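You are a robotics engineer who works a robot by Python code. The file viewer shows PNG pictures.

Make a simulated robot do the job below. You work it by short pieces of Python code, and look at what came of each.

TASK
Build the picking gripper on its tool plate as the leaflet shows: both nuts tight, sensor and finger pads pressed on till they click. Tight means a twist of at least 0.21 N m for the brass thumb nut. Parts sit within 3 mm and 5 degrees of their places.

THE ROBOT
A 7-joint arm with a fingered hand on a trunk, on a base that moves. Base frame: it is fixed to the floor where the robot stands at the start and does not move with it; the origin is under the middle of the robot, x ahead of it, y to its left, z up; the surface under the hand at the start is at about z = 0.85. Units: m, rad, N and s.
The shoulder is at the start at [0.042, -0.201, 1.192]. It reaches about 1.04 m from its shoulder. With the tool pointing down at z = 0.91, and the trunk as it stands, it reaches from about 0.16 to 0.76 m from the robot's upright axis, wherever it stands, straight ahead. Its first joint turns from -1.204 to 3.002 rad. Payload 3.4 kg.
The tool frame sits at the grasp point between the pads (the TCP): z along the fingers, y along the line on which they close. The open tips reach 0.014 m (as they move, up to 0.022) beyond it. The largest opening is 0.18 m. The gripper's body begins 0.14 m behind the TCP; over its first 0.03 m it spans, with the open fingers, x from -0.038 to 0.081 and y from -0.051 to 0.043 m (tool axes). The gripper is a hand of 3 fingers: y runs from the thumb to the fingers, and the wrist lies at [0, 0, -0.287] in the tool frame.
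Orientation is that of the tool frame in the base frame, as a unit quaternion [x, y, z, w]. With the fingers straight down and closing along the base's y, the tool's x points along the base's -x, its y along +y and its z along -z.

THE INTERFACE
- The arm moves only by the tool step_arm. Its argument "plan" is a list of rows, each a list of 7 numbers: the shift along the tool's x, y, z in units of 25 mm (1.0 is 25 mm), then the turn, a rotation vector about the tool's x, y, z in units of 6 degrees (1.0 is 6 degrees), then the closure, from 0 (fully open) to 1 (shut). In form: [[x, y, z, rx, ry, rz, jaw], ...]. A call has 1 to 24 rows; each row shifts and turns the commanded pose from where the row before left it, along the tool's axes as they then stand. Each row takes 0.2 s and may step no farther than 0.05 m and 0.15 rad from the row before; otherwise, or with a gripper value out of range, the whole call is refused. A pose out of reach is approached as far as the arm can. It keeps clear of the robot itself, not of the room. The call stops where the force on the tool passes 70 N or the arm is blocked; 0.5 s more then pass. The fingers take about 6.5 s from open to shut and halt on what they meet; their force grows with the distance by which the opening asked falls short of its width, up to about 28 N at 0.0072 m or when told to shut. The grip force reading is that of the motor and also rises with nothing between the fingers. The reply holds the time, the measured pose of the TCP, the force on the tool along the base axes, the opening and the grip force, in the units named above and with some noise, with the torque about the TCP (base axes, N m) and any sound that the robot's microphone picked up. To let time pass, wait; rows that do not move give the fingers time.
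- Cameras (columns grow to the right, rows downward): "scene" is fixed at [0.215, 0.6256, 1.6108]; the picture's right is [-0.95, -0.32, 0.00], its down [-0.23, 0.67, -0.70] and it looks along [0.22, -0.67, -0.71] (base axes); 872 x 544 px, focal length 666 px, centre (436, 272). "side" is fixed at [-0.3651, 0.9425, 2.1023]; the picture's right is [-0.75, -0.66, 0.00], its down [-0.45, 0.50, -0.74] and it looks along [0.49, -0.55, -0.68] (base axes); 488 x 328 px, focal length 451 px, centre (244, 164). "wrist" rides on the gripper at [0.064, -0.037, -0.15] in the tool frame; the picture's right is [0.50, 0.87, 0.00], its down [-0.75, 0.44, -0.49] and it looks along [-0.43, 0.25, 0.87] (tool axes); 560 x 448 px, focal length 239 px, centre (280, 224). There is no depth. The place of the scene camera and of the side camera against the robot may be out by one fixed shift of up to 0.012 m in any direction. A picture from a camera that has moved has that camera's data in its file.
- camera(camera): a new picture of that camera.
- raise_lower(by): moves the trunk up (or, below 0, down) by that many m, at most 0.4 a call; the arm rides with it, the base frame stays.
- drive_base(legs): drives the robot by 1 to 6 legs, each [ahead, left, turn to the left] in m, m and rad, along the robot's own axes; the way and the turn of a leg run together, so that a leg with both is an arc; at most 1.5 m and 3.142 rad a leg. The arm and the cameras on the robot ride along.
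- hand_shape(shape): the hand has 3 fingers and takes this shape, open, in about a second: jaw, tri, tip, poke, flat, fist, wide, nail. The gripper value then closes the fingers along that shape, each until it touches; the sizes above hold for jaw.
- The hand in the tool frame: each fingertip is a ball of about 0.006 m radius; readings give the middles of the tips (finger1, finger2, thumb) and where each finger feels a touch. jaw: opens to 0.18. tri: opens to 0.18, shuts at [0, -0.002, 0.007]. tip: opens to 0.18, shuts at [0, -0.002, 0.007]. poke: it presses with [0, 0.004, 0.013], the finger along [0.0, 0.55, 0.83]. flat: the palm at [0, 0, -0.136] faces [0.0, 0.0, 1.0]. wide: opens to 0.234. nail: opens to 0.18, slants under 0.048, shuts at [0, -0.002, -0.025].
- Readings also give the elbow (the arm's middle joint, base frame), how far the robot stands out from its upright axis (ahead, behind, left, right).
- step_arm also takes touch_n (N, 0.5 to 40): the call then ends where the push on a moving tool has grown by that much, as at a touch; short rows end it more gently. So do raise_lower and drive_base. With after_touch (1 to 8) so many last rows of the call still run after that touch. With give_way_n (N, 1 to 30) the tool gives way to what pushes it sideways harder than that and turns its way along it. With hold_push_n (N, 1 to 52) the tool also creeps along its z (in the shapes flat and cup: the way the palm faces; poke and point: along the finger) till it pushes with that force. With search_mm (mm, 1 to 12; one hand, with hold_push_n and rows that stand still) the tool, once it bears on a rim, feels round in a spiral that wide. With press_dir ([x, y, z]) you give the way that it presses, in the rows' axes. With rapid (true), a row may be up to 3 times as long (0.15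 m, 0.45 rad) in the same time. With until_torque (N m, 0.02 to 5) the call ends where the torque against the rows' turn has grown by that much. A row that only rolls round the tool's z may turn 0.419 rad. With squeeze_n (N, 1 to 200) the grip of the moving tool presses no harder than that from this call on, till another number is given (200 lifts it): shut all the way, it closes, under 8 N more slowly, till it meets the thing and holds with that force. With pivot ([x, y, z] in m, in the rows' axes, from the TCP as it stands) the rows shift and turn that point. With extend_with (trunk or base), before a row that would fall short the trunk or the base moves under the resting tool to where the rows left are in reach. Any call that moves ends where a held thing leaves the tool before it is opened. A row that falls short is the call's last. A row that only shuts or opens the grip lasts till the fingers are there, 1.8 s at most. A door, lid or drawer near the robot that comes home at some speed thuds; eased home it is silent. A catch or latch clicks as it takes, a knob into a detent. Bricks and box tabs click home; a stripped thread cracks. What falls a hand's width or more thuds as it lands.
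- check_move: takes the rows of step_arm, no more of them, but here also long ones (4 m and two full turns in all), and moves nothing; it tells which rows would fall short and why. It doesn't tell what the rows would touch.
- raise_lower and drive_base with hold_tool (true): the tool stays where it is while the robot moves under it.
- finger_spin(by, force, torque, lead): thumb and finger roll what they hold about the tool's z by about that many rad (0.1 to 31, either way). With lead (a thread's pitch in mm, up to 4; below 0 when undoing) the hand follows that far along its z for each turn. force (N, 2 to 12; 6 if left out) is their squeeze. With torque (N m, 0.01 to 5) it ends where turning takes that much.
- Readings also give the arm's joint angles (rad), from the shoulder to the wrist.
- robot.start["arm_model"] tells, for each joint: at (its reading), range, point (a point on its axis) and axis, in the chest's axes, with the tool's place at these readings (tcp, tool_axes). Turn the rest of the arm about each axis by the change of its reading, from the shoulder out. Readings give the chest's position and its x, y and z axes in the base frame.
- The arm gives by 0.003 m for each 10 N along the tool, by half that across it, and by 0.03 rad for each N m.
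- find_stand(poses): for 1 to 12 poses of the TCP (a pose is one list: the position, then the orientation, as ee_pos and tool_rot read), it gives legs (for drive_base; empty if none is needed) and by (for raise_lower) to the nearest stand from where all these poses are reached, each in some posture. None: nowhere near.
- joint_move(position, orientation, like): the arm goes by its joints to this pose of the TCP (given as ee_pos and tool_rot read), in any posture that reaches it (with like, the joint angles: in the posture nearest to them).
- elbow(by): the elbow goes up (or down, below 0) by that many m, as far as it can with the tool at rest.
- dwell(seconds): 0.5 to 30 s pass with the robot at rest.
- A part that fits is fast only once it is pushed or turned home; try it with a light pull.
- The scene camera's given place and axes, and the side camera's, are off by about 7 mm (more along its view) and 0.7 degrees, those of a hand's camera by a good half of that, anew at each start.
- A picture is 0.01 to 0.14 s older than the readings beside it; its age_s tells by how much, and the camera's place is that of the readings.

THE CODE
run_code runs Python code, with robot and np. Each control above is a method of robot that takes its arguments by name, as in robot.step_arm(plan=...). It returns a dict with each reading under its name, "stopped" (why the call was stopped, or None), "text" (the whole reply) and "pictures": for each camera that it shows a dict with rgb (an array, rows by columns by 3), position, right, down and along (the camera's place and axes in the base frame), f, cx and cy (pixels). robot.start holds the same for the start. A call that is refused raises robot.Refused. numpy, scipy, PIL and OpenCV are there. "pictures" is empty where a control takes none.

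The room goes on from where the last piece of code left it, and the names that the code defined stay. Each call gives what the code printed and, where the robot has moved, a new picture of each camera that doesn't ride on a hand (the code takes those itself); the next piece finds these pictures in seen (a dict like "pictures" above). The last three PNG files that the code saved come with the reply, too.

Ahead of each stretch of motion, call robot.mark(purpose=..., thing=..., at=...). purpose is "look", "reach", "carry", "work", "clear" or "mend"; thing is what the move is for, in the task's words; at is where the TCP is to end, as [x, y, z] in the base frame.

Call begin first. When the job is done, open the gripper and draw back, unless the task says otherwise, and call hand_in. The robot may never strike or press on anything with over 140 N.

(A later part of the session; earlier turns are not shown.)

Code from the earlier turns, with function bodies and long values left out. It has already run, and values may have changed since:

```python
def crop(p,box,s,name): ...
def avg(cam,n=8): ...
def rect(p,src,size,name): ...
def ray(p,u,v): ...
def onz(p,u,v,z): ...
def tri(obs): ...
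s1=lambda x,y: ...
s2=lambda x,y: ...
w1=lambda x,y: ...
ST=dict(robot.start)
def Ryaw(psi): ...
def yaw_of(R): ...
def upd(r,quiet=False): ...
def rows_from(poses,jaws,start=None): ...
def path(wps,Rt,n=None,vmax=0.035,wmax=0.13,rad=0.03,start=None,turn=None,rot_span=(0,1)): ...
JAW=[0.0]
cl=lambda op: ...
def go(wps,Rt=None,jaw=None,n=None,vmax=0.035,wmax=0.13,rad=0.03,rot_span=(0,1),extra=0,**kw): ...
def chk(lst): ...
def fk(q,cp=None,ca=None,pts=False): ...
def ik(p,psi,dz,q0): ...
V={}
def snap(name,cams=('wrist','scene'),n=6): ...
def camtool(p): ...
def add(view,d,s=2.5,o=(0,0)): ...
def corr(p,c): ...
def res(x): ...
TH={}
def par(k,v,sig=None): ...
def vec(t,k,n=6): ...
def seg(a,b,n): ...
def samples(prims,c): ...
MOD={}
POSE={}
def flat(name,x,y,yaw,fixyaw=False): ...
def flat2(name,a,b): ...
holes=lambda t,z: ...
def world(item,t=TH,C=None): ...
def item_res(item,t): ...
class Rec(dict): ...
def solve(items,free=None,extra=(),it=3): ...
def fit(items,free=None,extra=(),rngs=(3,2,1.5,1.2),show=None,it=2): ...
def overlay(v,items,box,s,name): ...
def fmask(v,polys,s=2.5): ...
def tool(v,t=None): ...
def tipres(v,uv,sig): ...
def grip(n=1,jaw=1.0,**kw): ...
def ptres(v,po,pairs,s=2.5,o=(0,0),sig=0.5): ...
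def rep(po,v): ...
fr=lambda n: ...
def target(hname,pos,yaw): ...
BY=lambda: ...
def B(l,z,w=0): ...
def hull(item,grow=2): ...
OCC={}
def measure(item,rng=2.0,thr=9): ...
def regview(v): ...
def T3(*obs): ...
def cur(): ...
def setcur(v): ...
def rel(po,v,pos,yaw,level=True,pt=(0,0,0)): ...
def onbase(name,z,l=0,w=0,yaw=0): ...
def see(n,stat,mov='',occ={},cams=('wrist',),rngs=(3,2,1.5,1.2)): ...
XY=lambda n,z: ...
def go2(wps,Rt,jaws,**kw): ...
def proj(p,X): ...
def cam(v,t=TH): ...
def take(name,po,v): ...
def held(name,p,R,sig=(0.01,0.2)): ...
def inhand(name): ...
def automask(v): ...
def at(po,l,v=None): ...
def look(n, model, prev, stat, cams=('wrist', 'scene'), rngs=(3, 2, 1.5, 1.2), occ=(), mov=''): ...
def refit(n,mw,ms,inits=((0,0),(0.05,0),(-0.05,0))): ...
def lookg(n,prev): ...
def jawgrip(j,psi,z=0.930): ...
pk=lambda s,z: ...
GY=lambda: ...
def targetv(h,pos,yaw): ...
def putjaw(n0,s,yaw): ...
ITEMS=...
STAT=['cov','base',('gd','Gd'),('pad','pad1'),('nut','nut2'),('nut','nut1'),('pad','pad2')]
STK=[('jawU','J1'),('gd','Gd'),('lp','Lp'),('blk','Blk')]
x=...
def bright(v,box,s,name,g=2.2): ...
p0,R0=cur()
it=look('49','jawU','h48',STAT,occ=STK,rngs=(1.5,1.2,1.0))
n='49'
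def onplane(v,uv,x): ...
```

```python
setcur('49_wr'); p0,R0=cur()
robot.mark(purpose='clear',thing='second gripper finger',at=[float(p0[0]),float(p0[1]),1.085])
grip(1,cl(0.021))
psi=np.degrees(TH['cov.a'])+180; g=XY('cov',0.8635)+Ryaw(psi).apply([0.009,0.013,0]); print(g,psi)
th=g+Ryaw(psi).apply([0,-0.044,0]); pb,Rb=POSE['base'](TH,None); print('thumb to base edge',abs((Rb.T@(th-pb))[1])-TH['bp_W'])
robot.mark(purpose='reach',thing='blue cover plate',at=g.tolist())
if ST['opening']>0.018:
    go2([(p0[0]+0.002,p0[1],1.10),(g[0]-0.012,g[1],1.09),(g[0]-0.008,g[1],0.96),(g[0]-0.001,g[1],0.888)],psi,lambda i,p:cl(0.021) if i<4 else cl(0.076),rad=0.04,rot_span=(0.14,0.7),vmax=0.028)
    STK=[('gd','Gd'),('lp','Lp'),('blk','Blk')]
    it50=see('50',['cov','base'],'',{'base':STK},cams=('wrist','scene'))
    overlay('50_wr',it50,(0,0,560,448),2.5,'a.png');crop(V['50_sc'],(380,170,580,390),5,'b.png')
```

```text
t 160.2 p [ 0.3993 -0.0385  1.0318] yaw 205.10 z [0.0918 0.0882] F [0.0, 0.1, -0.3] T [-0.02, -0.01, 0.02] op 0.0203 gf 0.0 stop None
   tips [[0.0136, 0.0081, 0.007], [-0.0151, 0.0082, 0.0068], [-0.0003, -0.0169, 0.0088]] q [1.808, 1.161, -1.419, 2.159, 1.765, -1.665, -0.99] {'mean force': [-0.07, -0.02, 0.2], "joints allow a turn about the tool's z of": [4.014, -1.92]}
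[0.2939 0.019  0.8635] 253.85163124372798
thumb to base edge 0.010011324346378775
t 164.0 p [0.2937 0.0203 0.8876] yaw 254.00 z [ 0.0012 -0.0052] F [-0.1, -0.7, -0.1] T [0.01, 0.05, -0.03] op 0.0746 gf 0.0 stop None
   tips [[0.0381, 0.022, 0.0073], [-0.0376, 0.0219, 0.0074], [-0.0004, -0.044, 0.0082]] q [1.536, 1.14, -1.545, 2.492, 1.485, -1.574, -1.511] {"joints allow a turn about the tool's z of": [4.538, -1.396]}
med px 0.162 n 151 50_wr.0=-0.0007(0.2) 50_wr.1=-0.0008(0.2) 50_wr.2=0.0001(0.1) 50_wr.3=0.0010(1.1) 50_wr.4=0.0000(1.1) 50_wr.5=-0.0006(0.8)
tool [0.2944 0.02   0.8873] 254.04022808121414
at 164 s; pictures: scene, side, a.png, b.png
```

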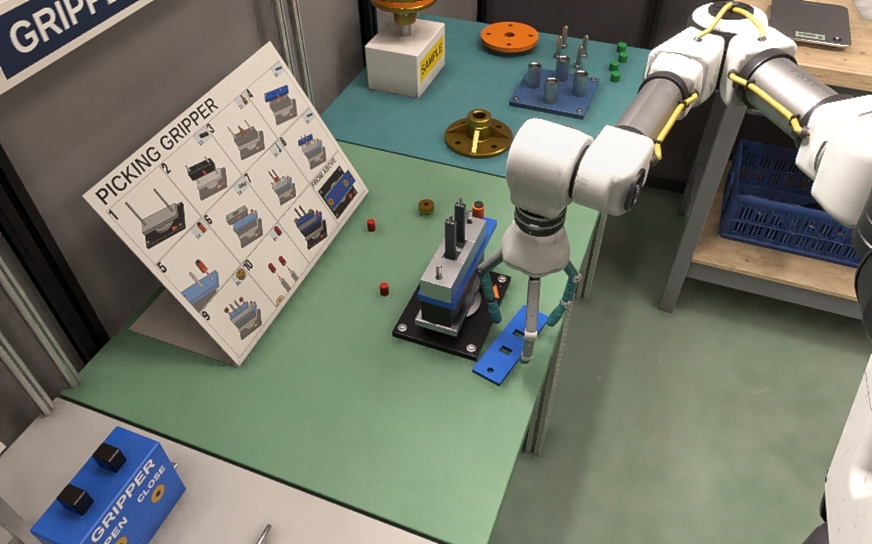

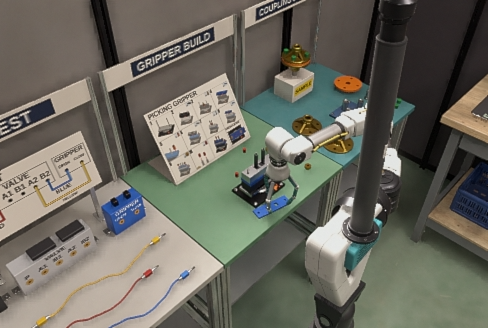

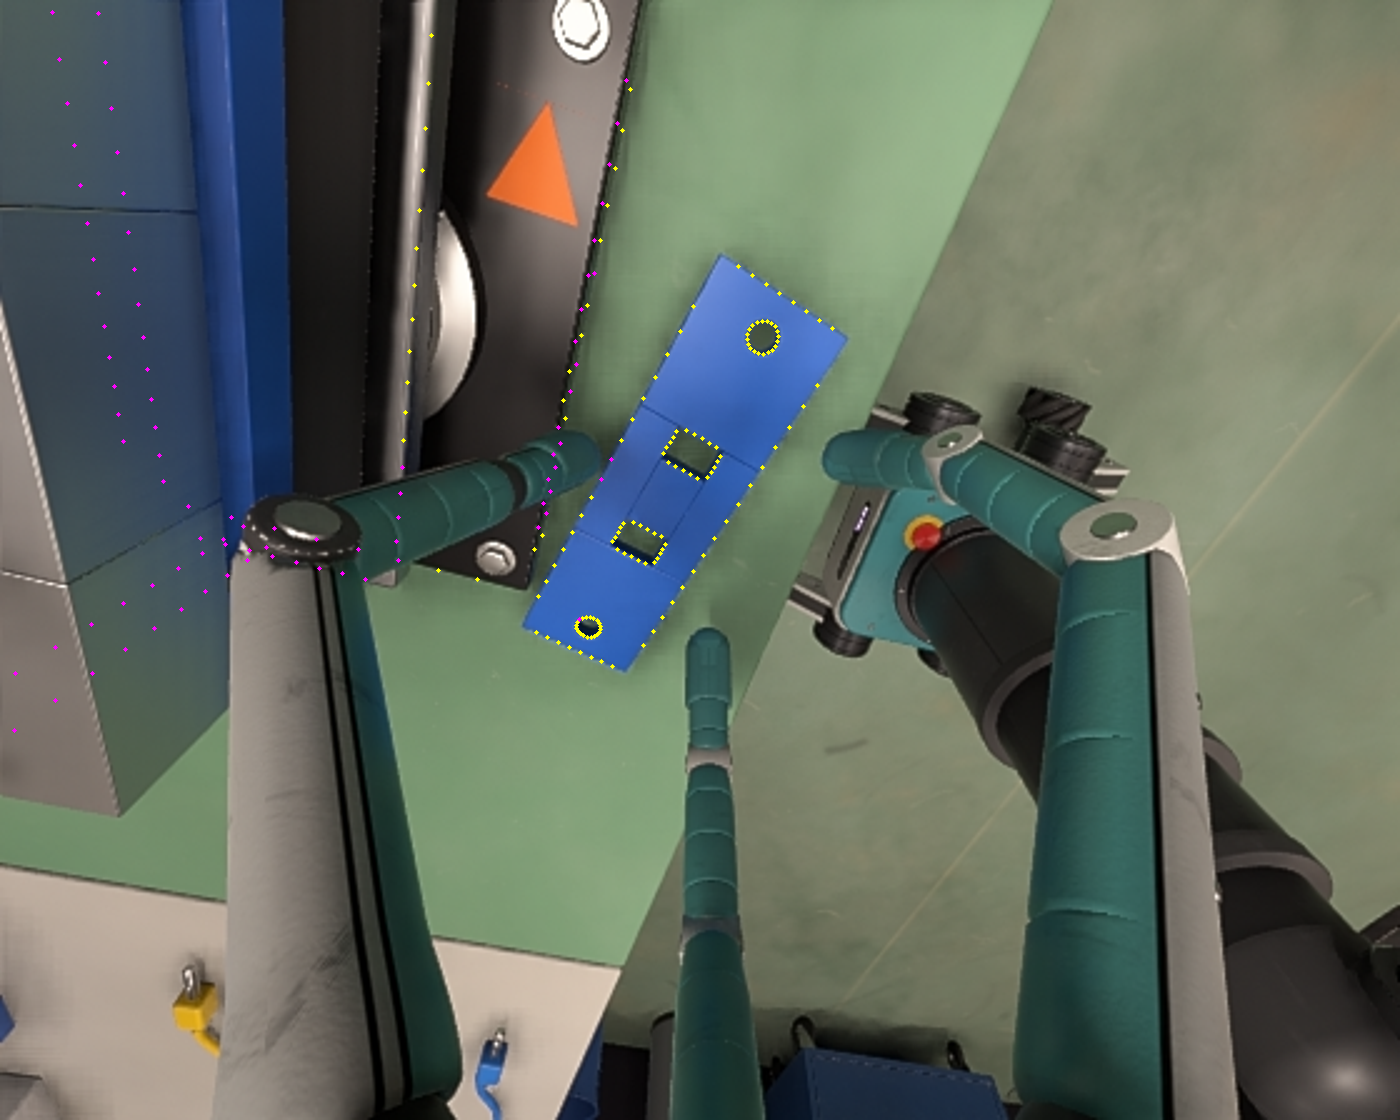

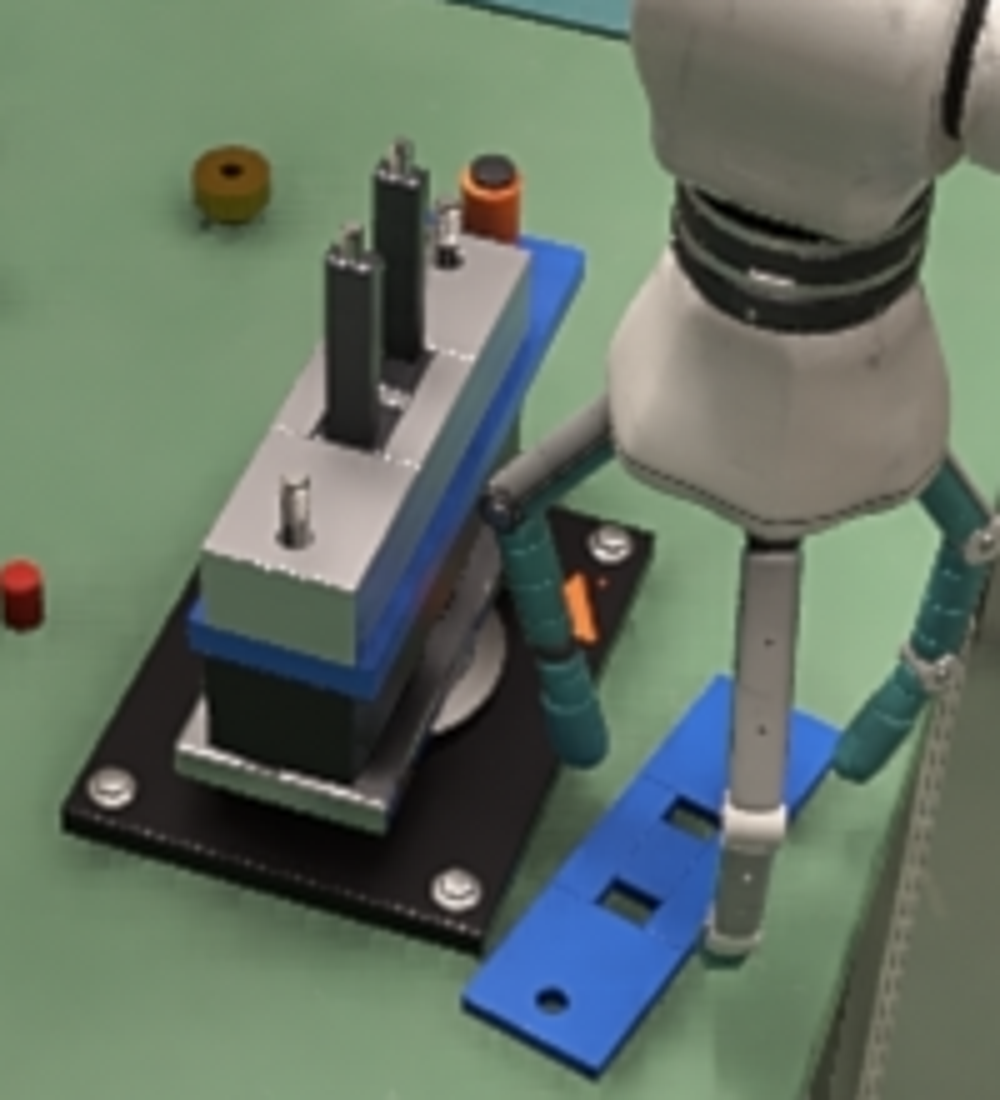

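```python
ITEMS+=it50
gg=g+[0.0003,0,-0.002]
t=robot.check_move(plan=rows_from([(gg,Ryaw(psi))],[JAW[0]]))['text']; print(t)
if t.startswith('every'):
    r=go([gg+[0,0,0.018],gg],psi,vmax=0.004,rad=0.004,touch_n=5)
    if ST['ee_pos'][2]<0.867:
        grip(4,cl(0.053),squeeze_n=9,hold_push_n=3)
    snap('51',('wrist',)); take('h51','cov','51_wr'); OCC[('51_wr','base','base')]=[('51_wr',*o) for o in STK]
    TH['h51.1']+=0.003
    fit([('51_wr','cov','h51'),('51_wr','base','base')],fr('h51 51_wr'),rngs=(4,3,2,1.5,1.2)); rep('h51','51_wr')
    overlay('51_wr',[('51_wr','cov','h51')],(140,20,420,320),4,'a.png')
```

```text
every row is in reach
fingertips at the last pose, as now bent (base frame): [[0.262, -0.012, 0.854], [0.283, 0.061, 0.854], [0.336, 0.007, 0.853]]
t 166.7 p [0.2925 0.0184 0.8648] yaw 254.10 z [-0.0041  0.0034] F [0.0, 1.3, 2.4] T [-0.1, 0.03, 0.01] op 0.0749 gf 0.1 stop stopped in row 10: the force on the tool changed by as much as was asked; the commanded pose now lies on the row's line, as far along as the tool got
   tips [[0.0369, 0.0217, 0.0068], [-0.0383, 0.023, 0.0067], [-0.0004, -0.044, 0.0082]] q [1.485, 1.148, -1.569, 2.484, 1.424, -1.538, -1.527] {'touch': [[0.0392, 0.0211, 0.0141], None, None], "joints allow a turn about the tool's z of": [4.538, -1.396], 'stopped in row 10': "the force on the tool changed by as much as was asked; the commanded pose now lies on the row's line, as far along as the tool got"}
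t 169.3 p [0.2932 0.0182 0.8645] yaw 254.10 z [0.0038 0.0022] F [1.5, -0.4, 2.7] T [0.04, -0.08, 0.01] op 0.0523 gf 4.8 stop None
   tips [[0.0186, 0.0166, 0.0056], [-0.0176, 0.017, 0.0045], [0.0002, -0.0351, 0.0076]] q [1.482, 1.15, -1.571, 2.487, 1.414, -1.534, -1.525] {'mean force': [0.55, 0.06, 3.33], 'touch': [[0.0184, 0.0133, 0.0056], [-0.0175, 0.0121, 0.0064], [0.0004, -0.0327, 0.0077]], "joints allow a turn about the tool's z of": [4.538, -1.396]}
med px 0.169 n 150 h51.0=-0.0104(0.1) h51.1=-0.0096(0.1) h51.2=0.0133(0.2) h51.3=-0.0009(10.6) h51.4=-0.0030(3.3) h51.5=-0.0032(1.1)
h51 at [0.3057 0.0254 0.8507] yaw 73.58 up [-0.0017 -0.0032]
at 169 s; pictures: scene, side, a.png
```

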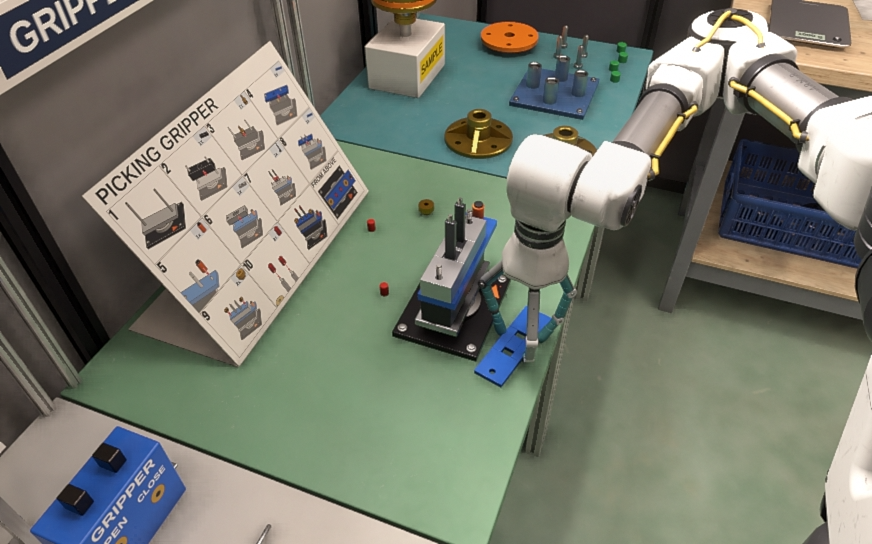

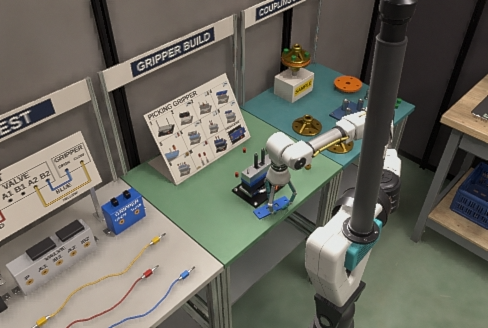

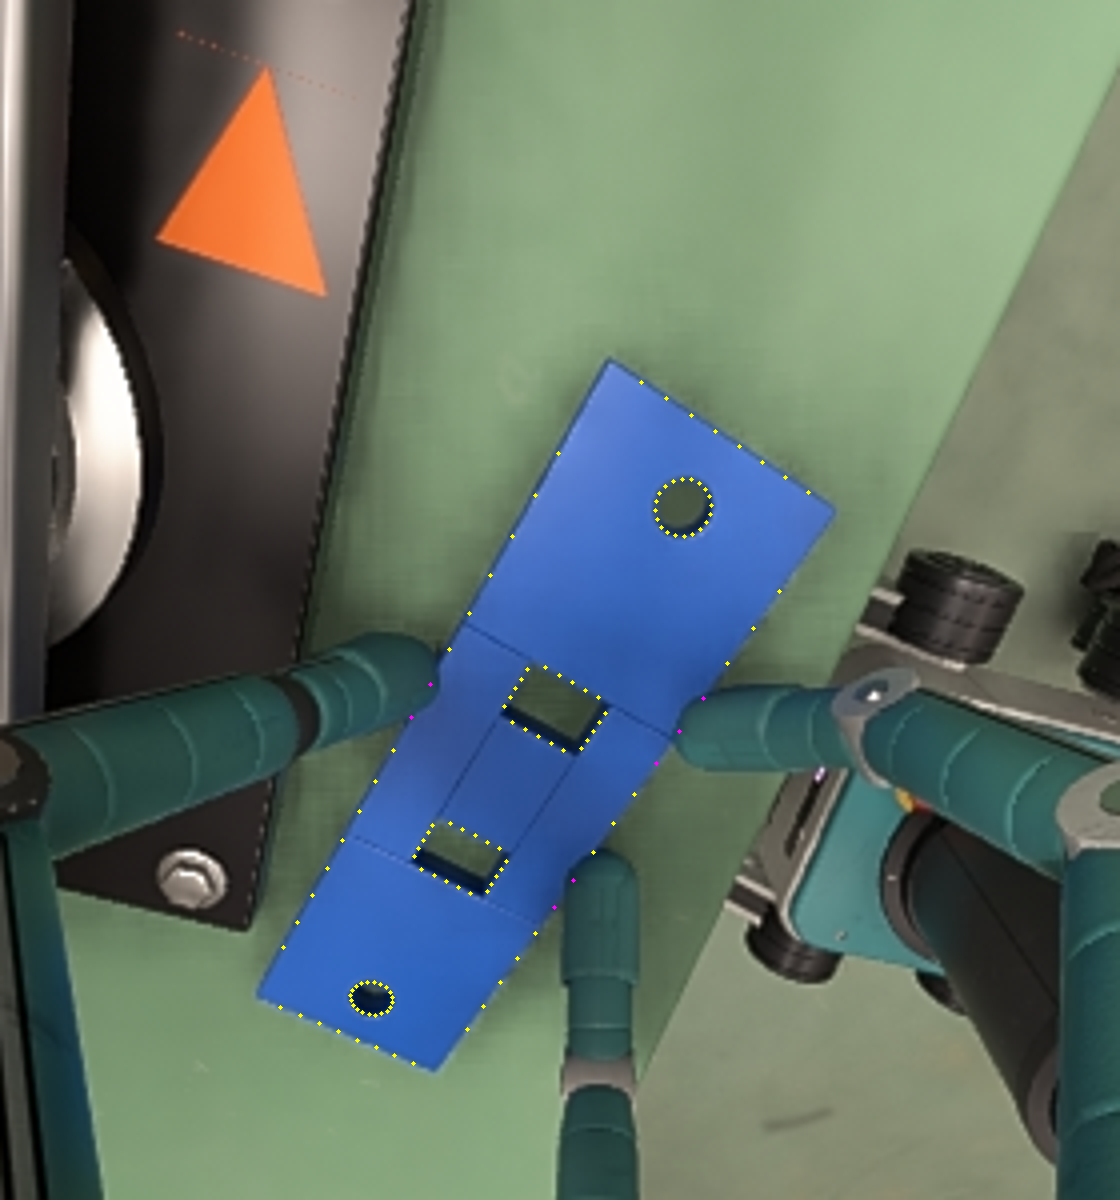

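```python
setcur('51_wr'); p0,R0=cur()
robot.mark(purpose='carry',thing='blue cover plate',at=[0.40,-0.029,0.988])
go([p0+[0,0,0.016]],None,vmax=0.006)
snap('52'); held('h52',*inhand('h51')); OCC[('52_wr','base','base')]=[('52_wr',*o) for o in STK]
x=[('52_wr','cov','h52'),('52_sc','cov','h52'),('52_wr','base','base')]
fit(x,fr('h52 52_wr'),rngs=(4,3,2,1.5,1.2)); rep('h52','52_wr')
overlay('52_wr',x,(140,20,420,320),4,'a.png');overlay('52_sc',x,(440,270,570,400),8,'b.png')
```

```text
t 170.8 p [0.2926 0.0177 0.8795] yaw 254.06 z [0.0028 0.0032] F [0.3, 0.7, -0.5] T [-0.01, 0.0, -0.01] op 0.0524 gf 0.0 stop stopped in row 5: the held thing left the tool; the commanded pose is now the measured one
   tips [[0.0274, 0.016, 0.0075], [-0.027, 0.016, 0.0073], [-0.0001, -0.0311, 0.0067]] q [1.508, 1.152, -1.545, 2.492, 1.461, -1.557, -1.525] {"joints allow a turn about the tool's z of": [4.538, -1.396], 'stopped in row 5': 'the held thing left the tool; the commanded pose is now the measured one'}
med px 0.383 n 55 h52.0=-0.0098(0.2) h52.1=-0.0104(0.4) h52.2=0.0072(0.5) h52.3=-0.0844(48.7) h52.4=0.0292(8.7) h52.5=-0.0314(3.5)
h52 at [0.305  0.0231 0.8749] yaw 71.69 up [-0.0716  0.0502]
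at 171 s; pictures: scene, side, a.png, b.png
```

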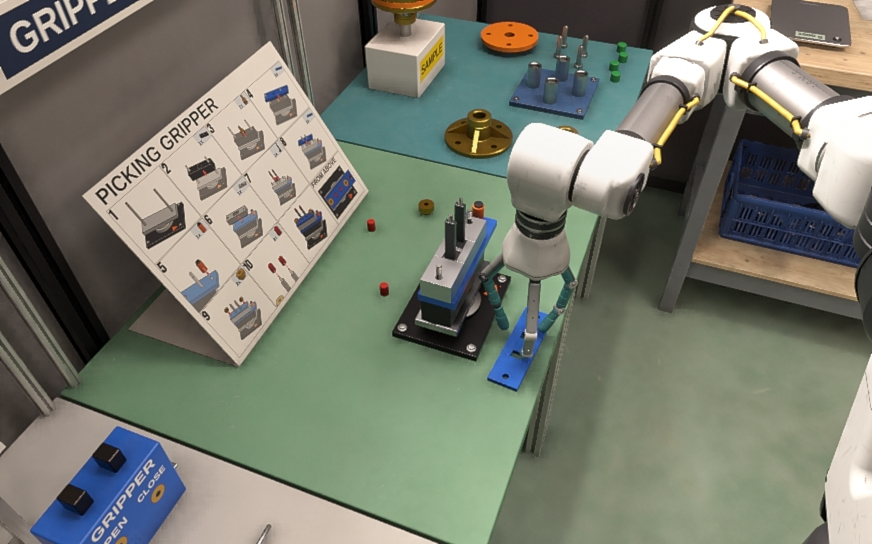

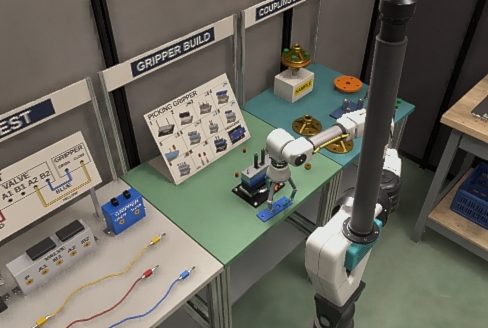

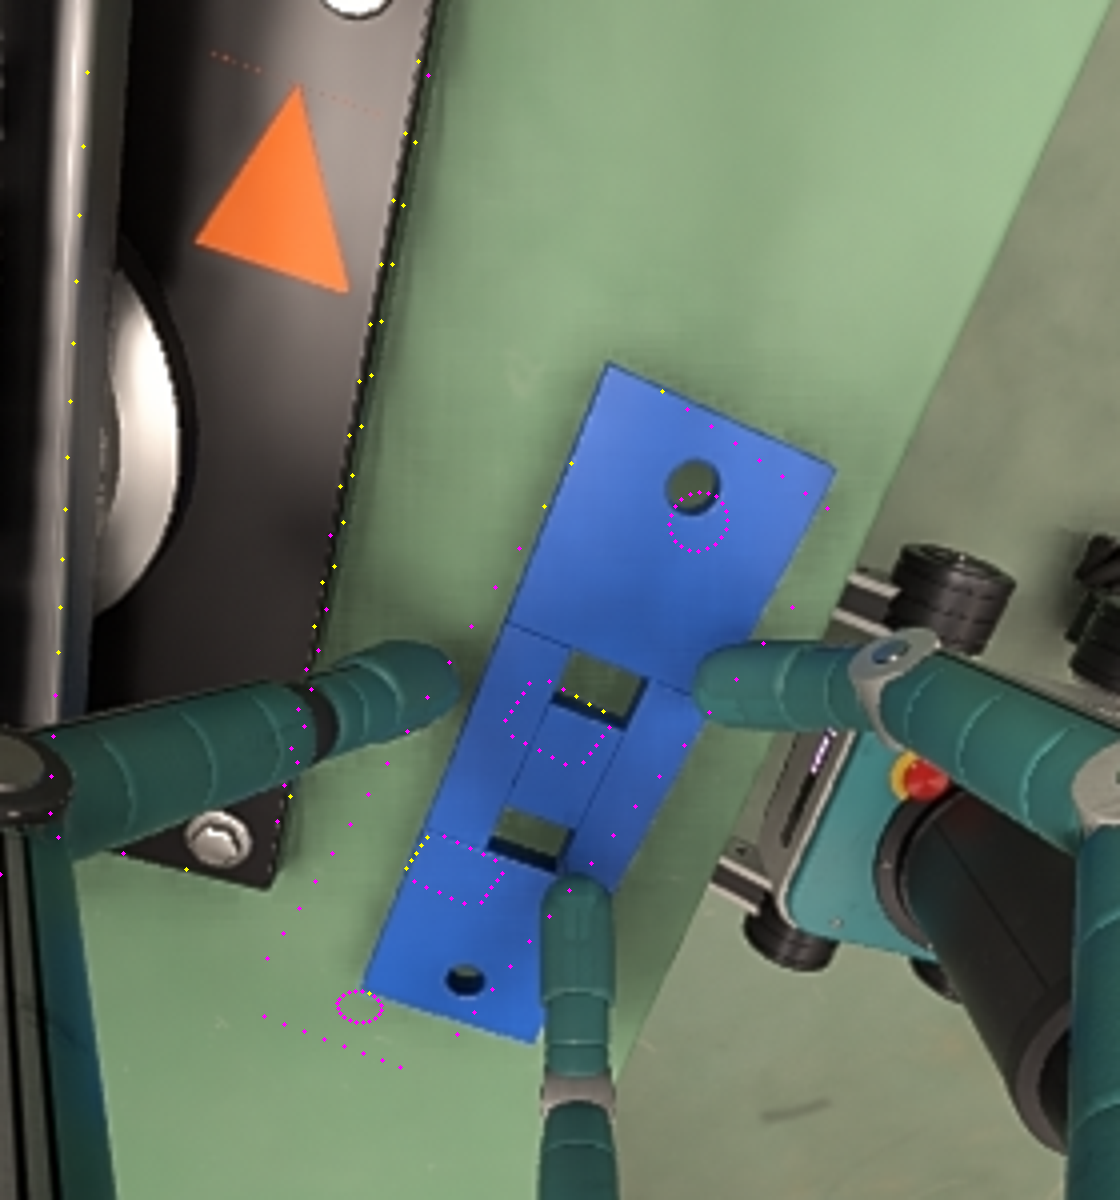

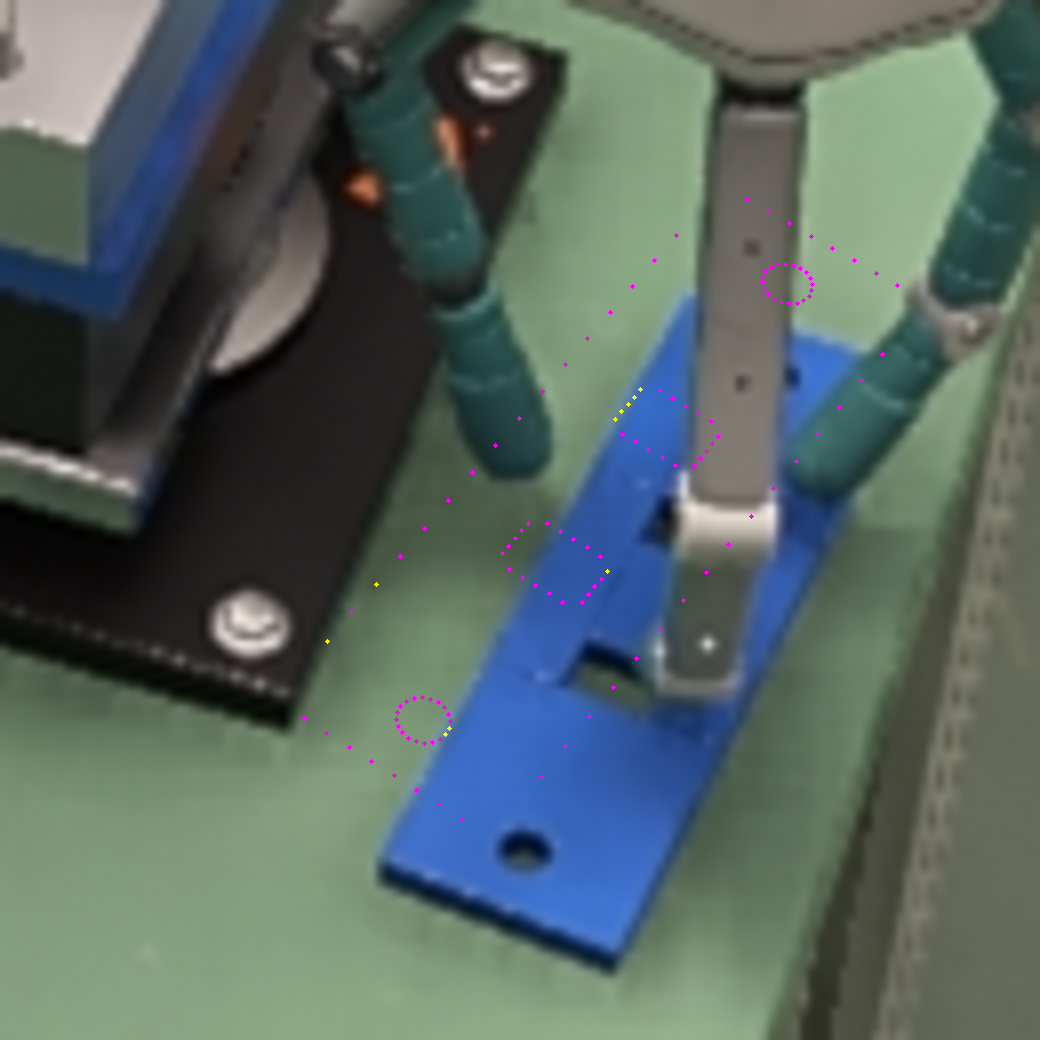

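```python
for i in range(6): TH[f'52_wr.{i}']=0
C=cam('52_wr'); a=onz(C,140+692/4,20+487/4,0.8576); b=onz(C,140+465/4,20+981/4,0.8576)
flat('cov2',*((a+b)/2)[:2],np.degrees(np.arctan2(*(b-a)[1::-1])))
x=[('52_wr','cov','cov2'),('52_sc','cov','cov2'),('52_wr','base','base')]
fit(x,fr('cov2 52_wr')); setcur('52_wr')
print('table edge',onz(C,140+1105/4,20+0,0.85),onz(C,140+622/4,20+1075/4,0.85))
psi=np.degrees(TH['cov2.a'])+90; g=at('cov2',[-0.0463,0,0]); g[2]=0.8615; print(g,psi)
p0,_=cur()
ps=path([p0+[0,-0.01,0.012],g+[0,0,0.028],g],psi); print(robot.check_move(plan=rows_from(ps+[(g+[0.004,0,0.06],Ryaw(psi)),(g+[0.015,0,0.21],Ryaw(psi))],[0.6]*(len(ps)+2)))['text'])
overlay('52_wr',x,(140,20,420,320),4,'a.png')
```

```text
med px 0.164 n 214 cov2.a=1.4256(1.2) cov2.x=0.2944(0.1) cov2.y=0.0258(0.1)
table edge [ 0.2458 -0.1143  0.85  ] [0.2557 0.1113 0.85  ]
[ 0.2878 -0.02    0.8615] 171.6837043242847
every row is in reach
fingertips at the last pose, as now bent (base frame): [[0.277, 0.0, 1.064], [0.332, -0.008, 1.064], [0.298, -0.051, 1.064]]
at 171 s; pictures: scene, side, a.png
```

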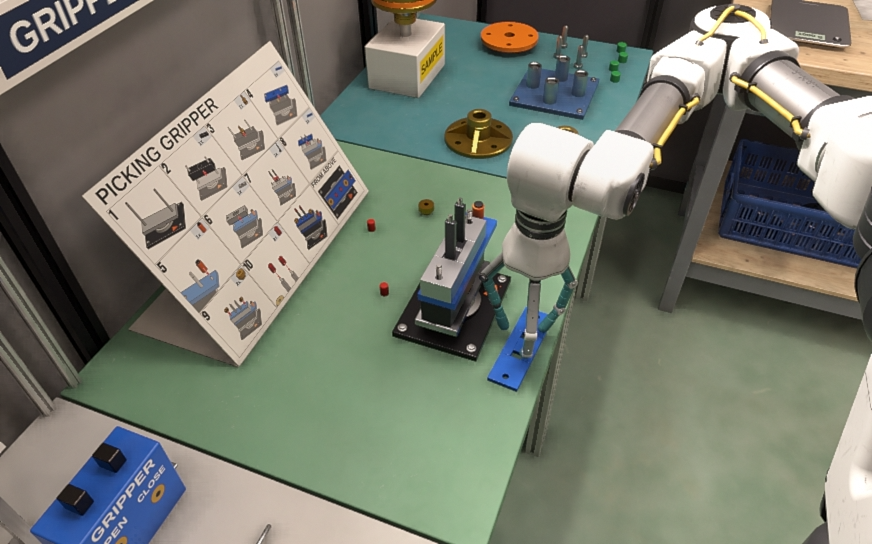

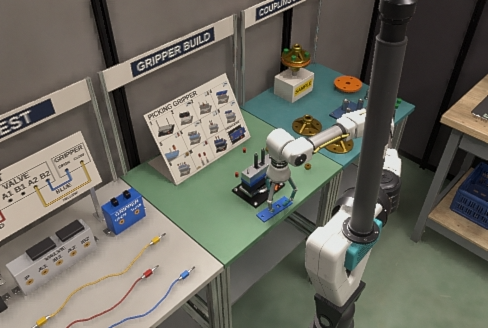

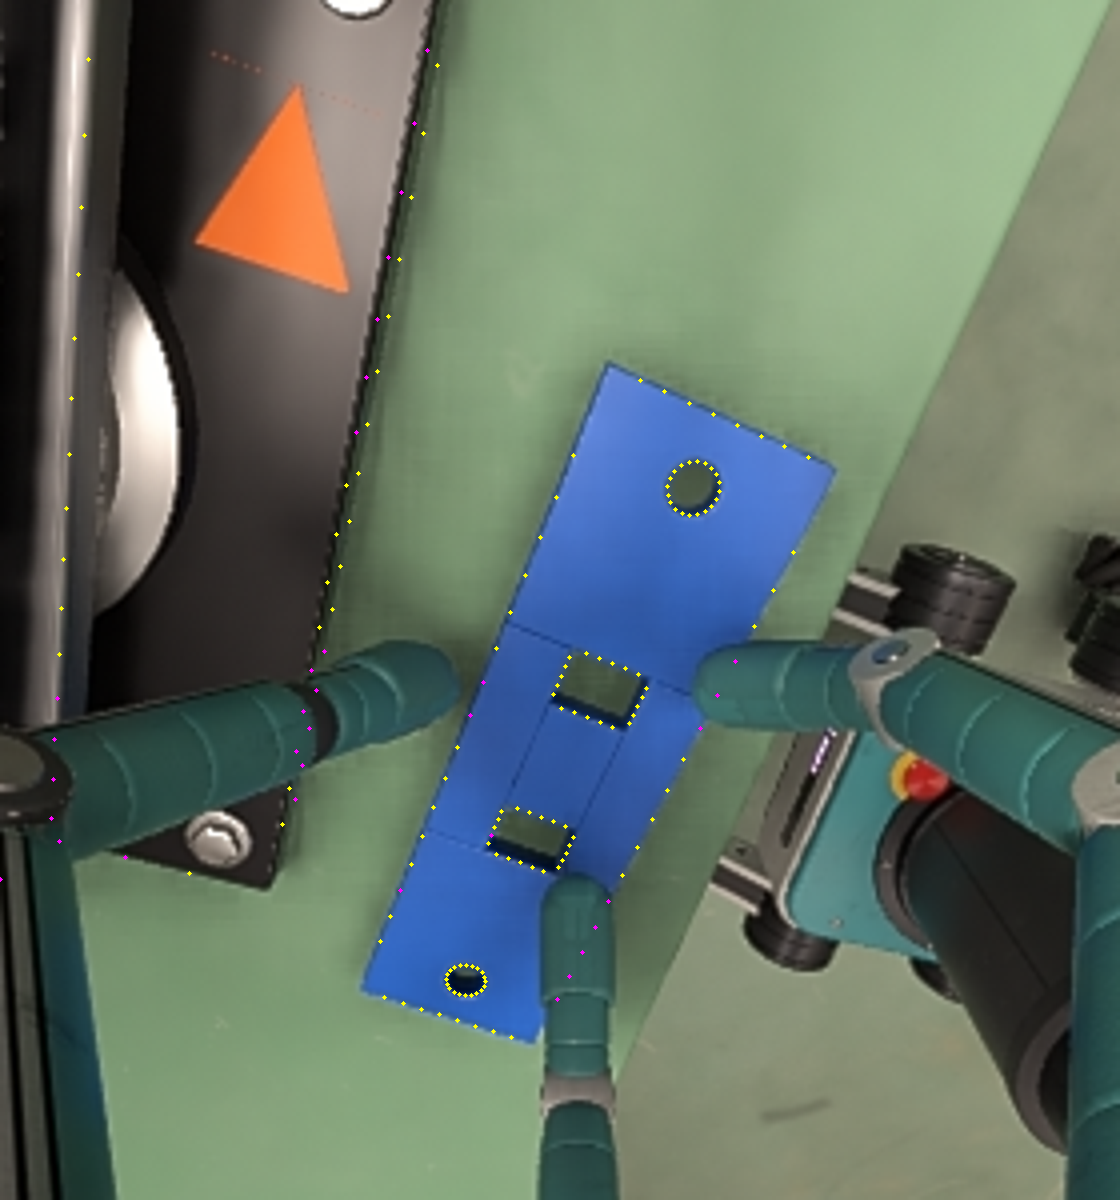

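```python
robot.mark(purpose='mend',thing='blue cover plate',at=g.tolist())
go([p0+[0,-0.01,0.012],g+[0,0,0.028],g+[0,0,0.016]],psi,jaw=cl(0.066),rot_span=(0.03,0.9),wmax=0.14)
it53=see('53',[('cov','cov2'),'base'],'',{'base':STK})
r=go([g+[0,0,0.011],g],psi,vmax=0.003,rad=0.003,touch_n=5)
if ST['ee_pos'][2]<0.867:
    grip(3,cl(0.066),hold_push_n=7)
    grip(4,cl(0.042),squeeze_n=12,hold_push_n=7)
snap('54',('wrist',)); take('h54','cov2','54_wr'); OCC[('54_wr','base','base')]=[('54_wr',*o) for o in STK]
fit([('54_wr','cov','h54'),('54_wr','base','base')],fr('h54 54_wr'),rngs=(4,3,2,1.5,1.2)); rep('h54','54_wr')
overlay('54_wr',[('54_wr','cov','h54')],(140,100,460,360),4,'a.png')
```

```text
t 174.4 p [ 0.2862 -0.02    0.8778] yaw 171.72 z [0.0001 0.006 ] F [0.6, -0.2, -0.6] T [0.0, -0.03, 0.03] op 0.0663 gf 0.0 stop None
   tips [[0.0342, 0.0201, 0.0069], [-0.0342, 0.0186, 0.0073], [0.0, -0.0396, 0.0066]] q [1.473, 1.258, -1.51, 2.494, 1.463, -1.553, -0.194] {"joints allow a turn about the tool's z of": [3.142, -2.793]}
med px 0.181 n 172 53_wr.0=-0.0006(0.2) 53_wr.1=0.0015(0.2) 53_wr.2=-0.0003(0.2) 53_wr.3=-0.0015(1.2) 53_wr.4=-0.0013(1.0) 53_wr.5=0.0009(0.7)
tool [ 0.2876 -0.0202  0.878 ] 171.74110789593757
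t 176.8 p [ 0.2883 -0.0199  0.864 ] yaw 171.75 z [ 0.0027 -0.0004] F [0.0, -0.3, 3.1] T [0.07, 0.03, 0.02] op 0.0658 gf 0.1 stop stopped in row 9: the force on the tool changed by as much as was asked; the commanded pose now lies on the row's line, as far along as the tool got
   tips [[0.0342, 0.0201, 0.0069], [-0.0326, 0.0187, 0.0075], [0.0, -0.0398, 0.0066]] q [1.443, 1.253, -1.525, 2.491, 1.415, -1.538, -0.19] {'touch': [[0.0353, 0.0204, 0.0149], [-0.034, 0.0205, 0.0153], None], "joints allow a turn about the tool's z of": [3.142, -2.793], 'stopped in row 9': "the force on the tool changed by as much as was asked; the commanded pose now lies on the row's line, as far along as the tool got"}
t 177.9 p [ 0.288  -0.0196  0.8643] yaw 171.83 z [0.0004 0.002 ] F [0.2, -0.2, 8.2] T [0.18, 0.13, 0.01] op 0.0666 gf 0.1 stop None
   tips [[0.034, 0.0192, 0.0071], [-0.0355, 0.0202, 0.0061], [0.0, -0.0398, 0.0066]] q [1.442, 1.253, -1.525, 2.487, 1.419, -1.534, -0.194] {'mean force': [-0.07, -0.52, 5.18], 'touch': [[0.0355, 0.0181, 0.0144], [-0.037, 0.0203, 0.0142], None], "joints allow a turn about the tool's z of": [3.142, -2.793]}
t 179.8 p [ 0.288  -0.0185  0.8636] yaw 171.79 z [0.0032 0.0019] F [0.5, -0.1, 7.4] T [0.09, 0.03, 0.05] op 0.0466 gf 11.9 stop None
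   tips [[0.0261, 0.0136, 0.0058], [-0.0259, 0.0143, 0.0057], [0.0005, -0.0263, 0.0058]] q [1.438, 1.253, -1.527, 2.489, 1.412, -1.532, -0.192] {'mean force': [-0.35, 0.82, 5.9], 'touch': [[0.0232, 0.0141, 0.0089], [-0.0222, 0.0137, 0.0084], [-0.0002, -0.0221, 0.0065]], "joints allow a turn about the tool's z of": [3.142, -2.793]}
med px 0.169 n 106 h54.0=-0.0036(0.3) h54.1=0.0509(0.3) h54.2=0.0200(0.6) h54.3=-0.1411(16.3) h54.4=0.0416(7.7) h54.5=-0.0068(3.2)
h54 at [0.2992 0.0316 0.8433] yaw 81.09 up [-0.1332  0.0614]
at 180 s; pictures: scene, side, a.png
```

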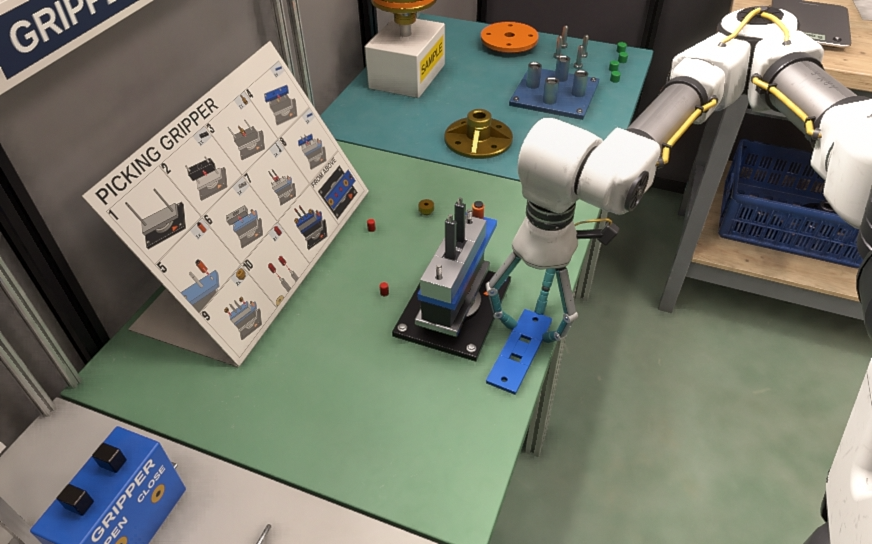

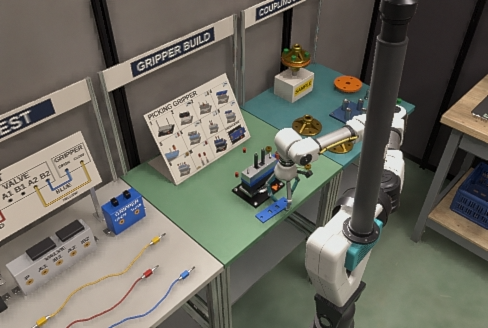

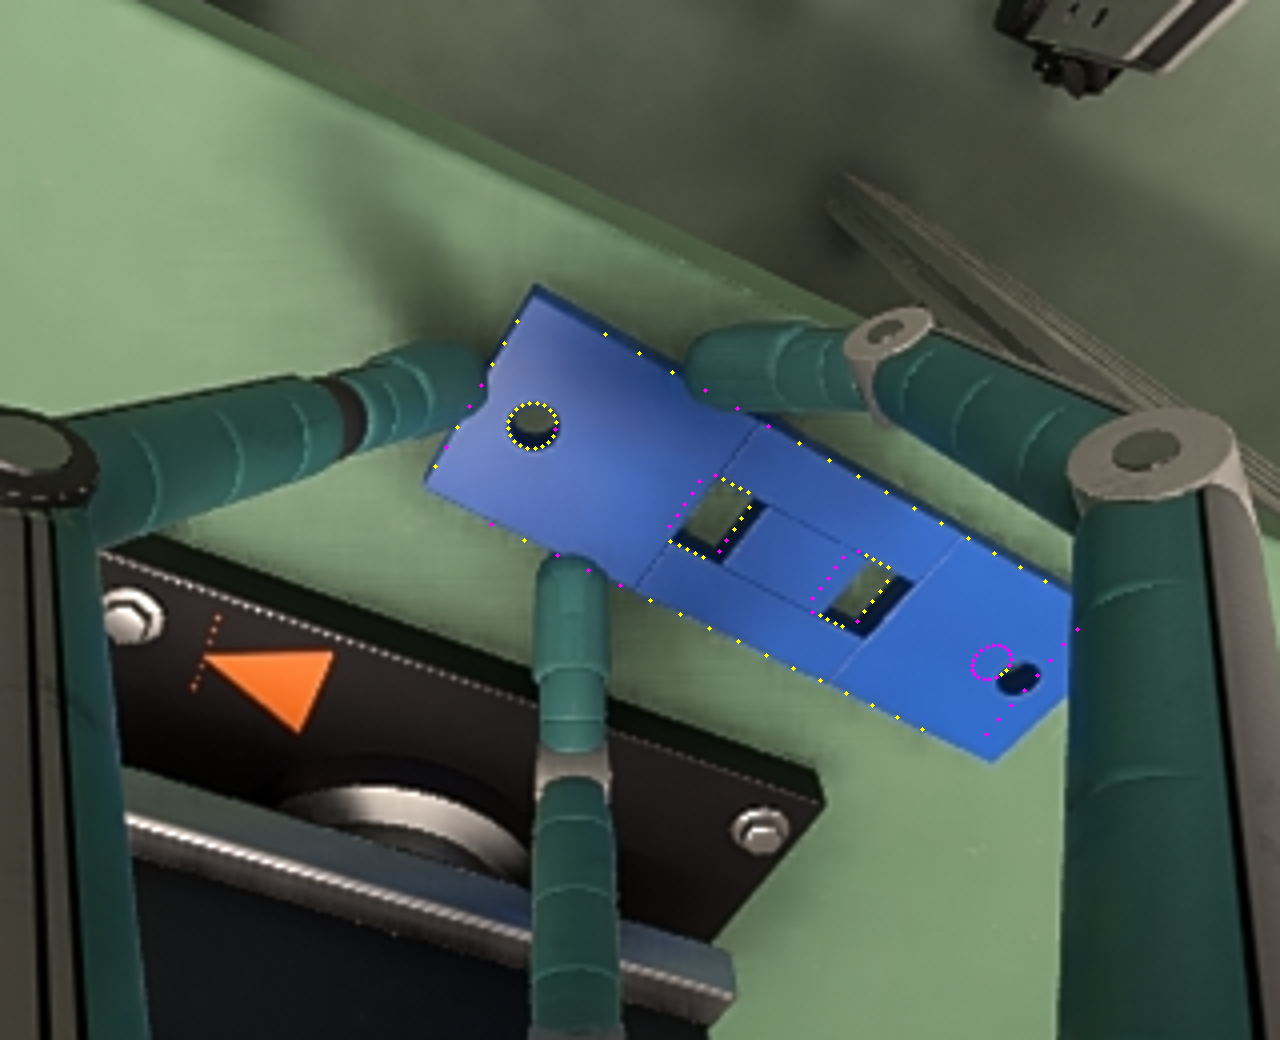

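```python
def heldflat(name,po,v,dy):
    take(name,po,v); TH[name+'.1']+=dy
heldflat('h54','cov2','54_wr',0.0048)
fit([('54_wr','cov','h54'),('54_wr','base','base')],fr('h54 54_wr'),rngs=(2,1.5,1.2)); rep('h54','54_wr')
setcur('54_wr'); p0,R0=cur()
robot.mark(purpose='carry',thing='blue cover plate',at=[0.407,-0.069,0.988])
go([p0+[0,0,0.018]],None,vmax=0.004)
snap('55'); held('h55',*inhand('h54')); OCC[('55_wr','base','base')]=[('55_wr',*o) for o in STK]
x=[('55_wr','cov','h55'),('55_sc','cov','h55'),('55_wr','base','base')]
fit(x,fr('h55 55_wr'),rngs=(3,2,1.5,1.2)); rep('h55','55_wr')
overlay('55_wr',x,(140,100,460,360),4,'a.png');overlay('55_sc',x,(450,270,580,400),8,'b.png')
```

```text
med px 0.179 n 153 h54.0=0.0001(0.2) h54.1=0.0507(0.2) h54.2=0.0130(0.4) h54.3=-0.0021(8.1) h54.4=-0.0003(3.7) h54.5=0.0023(1.9)
h54 at [0.2948 0.0313 0.8514] yaw 81.77 up [-0.0023 -0.0001]
t 181.6 p [ 0.2874 -0.0203  0.8786] yaw 171.82 z [ 0.001  -0.0043] F [0.8, 0.1, -1.5] T [-0.05, -0.02, -0.01] op 0.0461 gf 11.8 stop None
   tips [[0.0262, 0.0162, 0.0073], [-0.0243, 0.0164, 0.0066], [0.0007, -0.0241, 0.0065]] q [1.464, 1.255, -1.499, 2.499, 1.459, -1.566, -0.187] {'touch': [[0.0218, 0.0162, 0.0069], [-0.022, 0.0163, 0.0069], [0.0006, -0.0188, 0.0059]], "joints allow a turn about the tool's z of": [3.142, -2.793]}
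med px 0.176 n 261 h55.0=-0.0000(0.1) h55.1=0.0523(0.1) h55.2=0.0161(0.2) h55.3=-0.0023(6.8) h55.4=0.0562(2.1) h55.5=0.0039(1.3)
h55 at [0.2945 0.0316 0.8626] yaw 82.05 up [0.0055 0.0621]
at 182 s; pictures: scene, side, a.png, b.png
```

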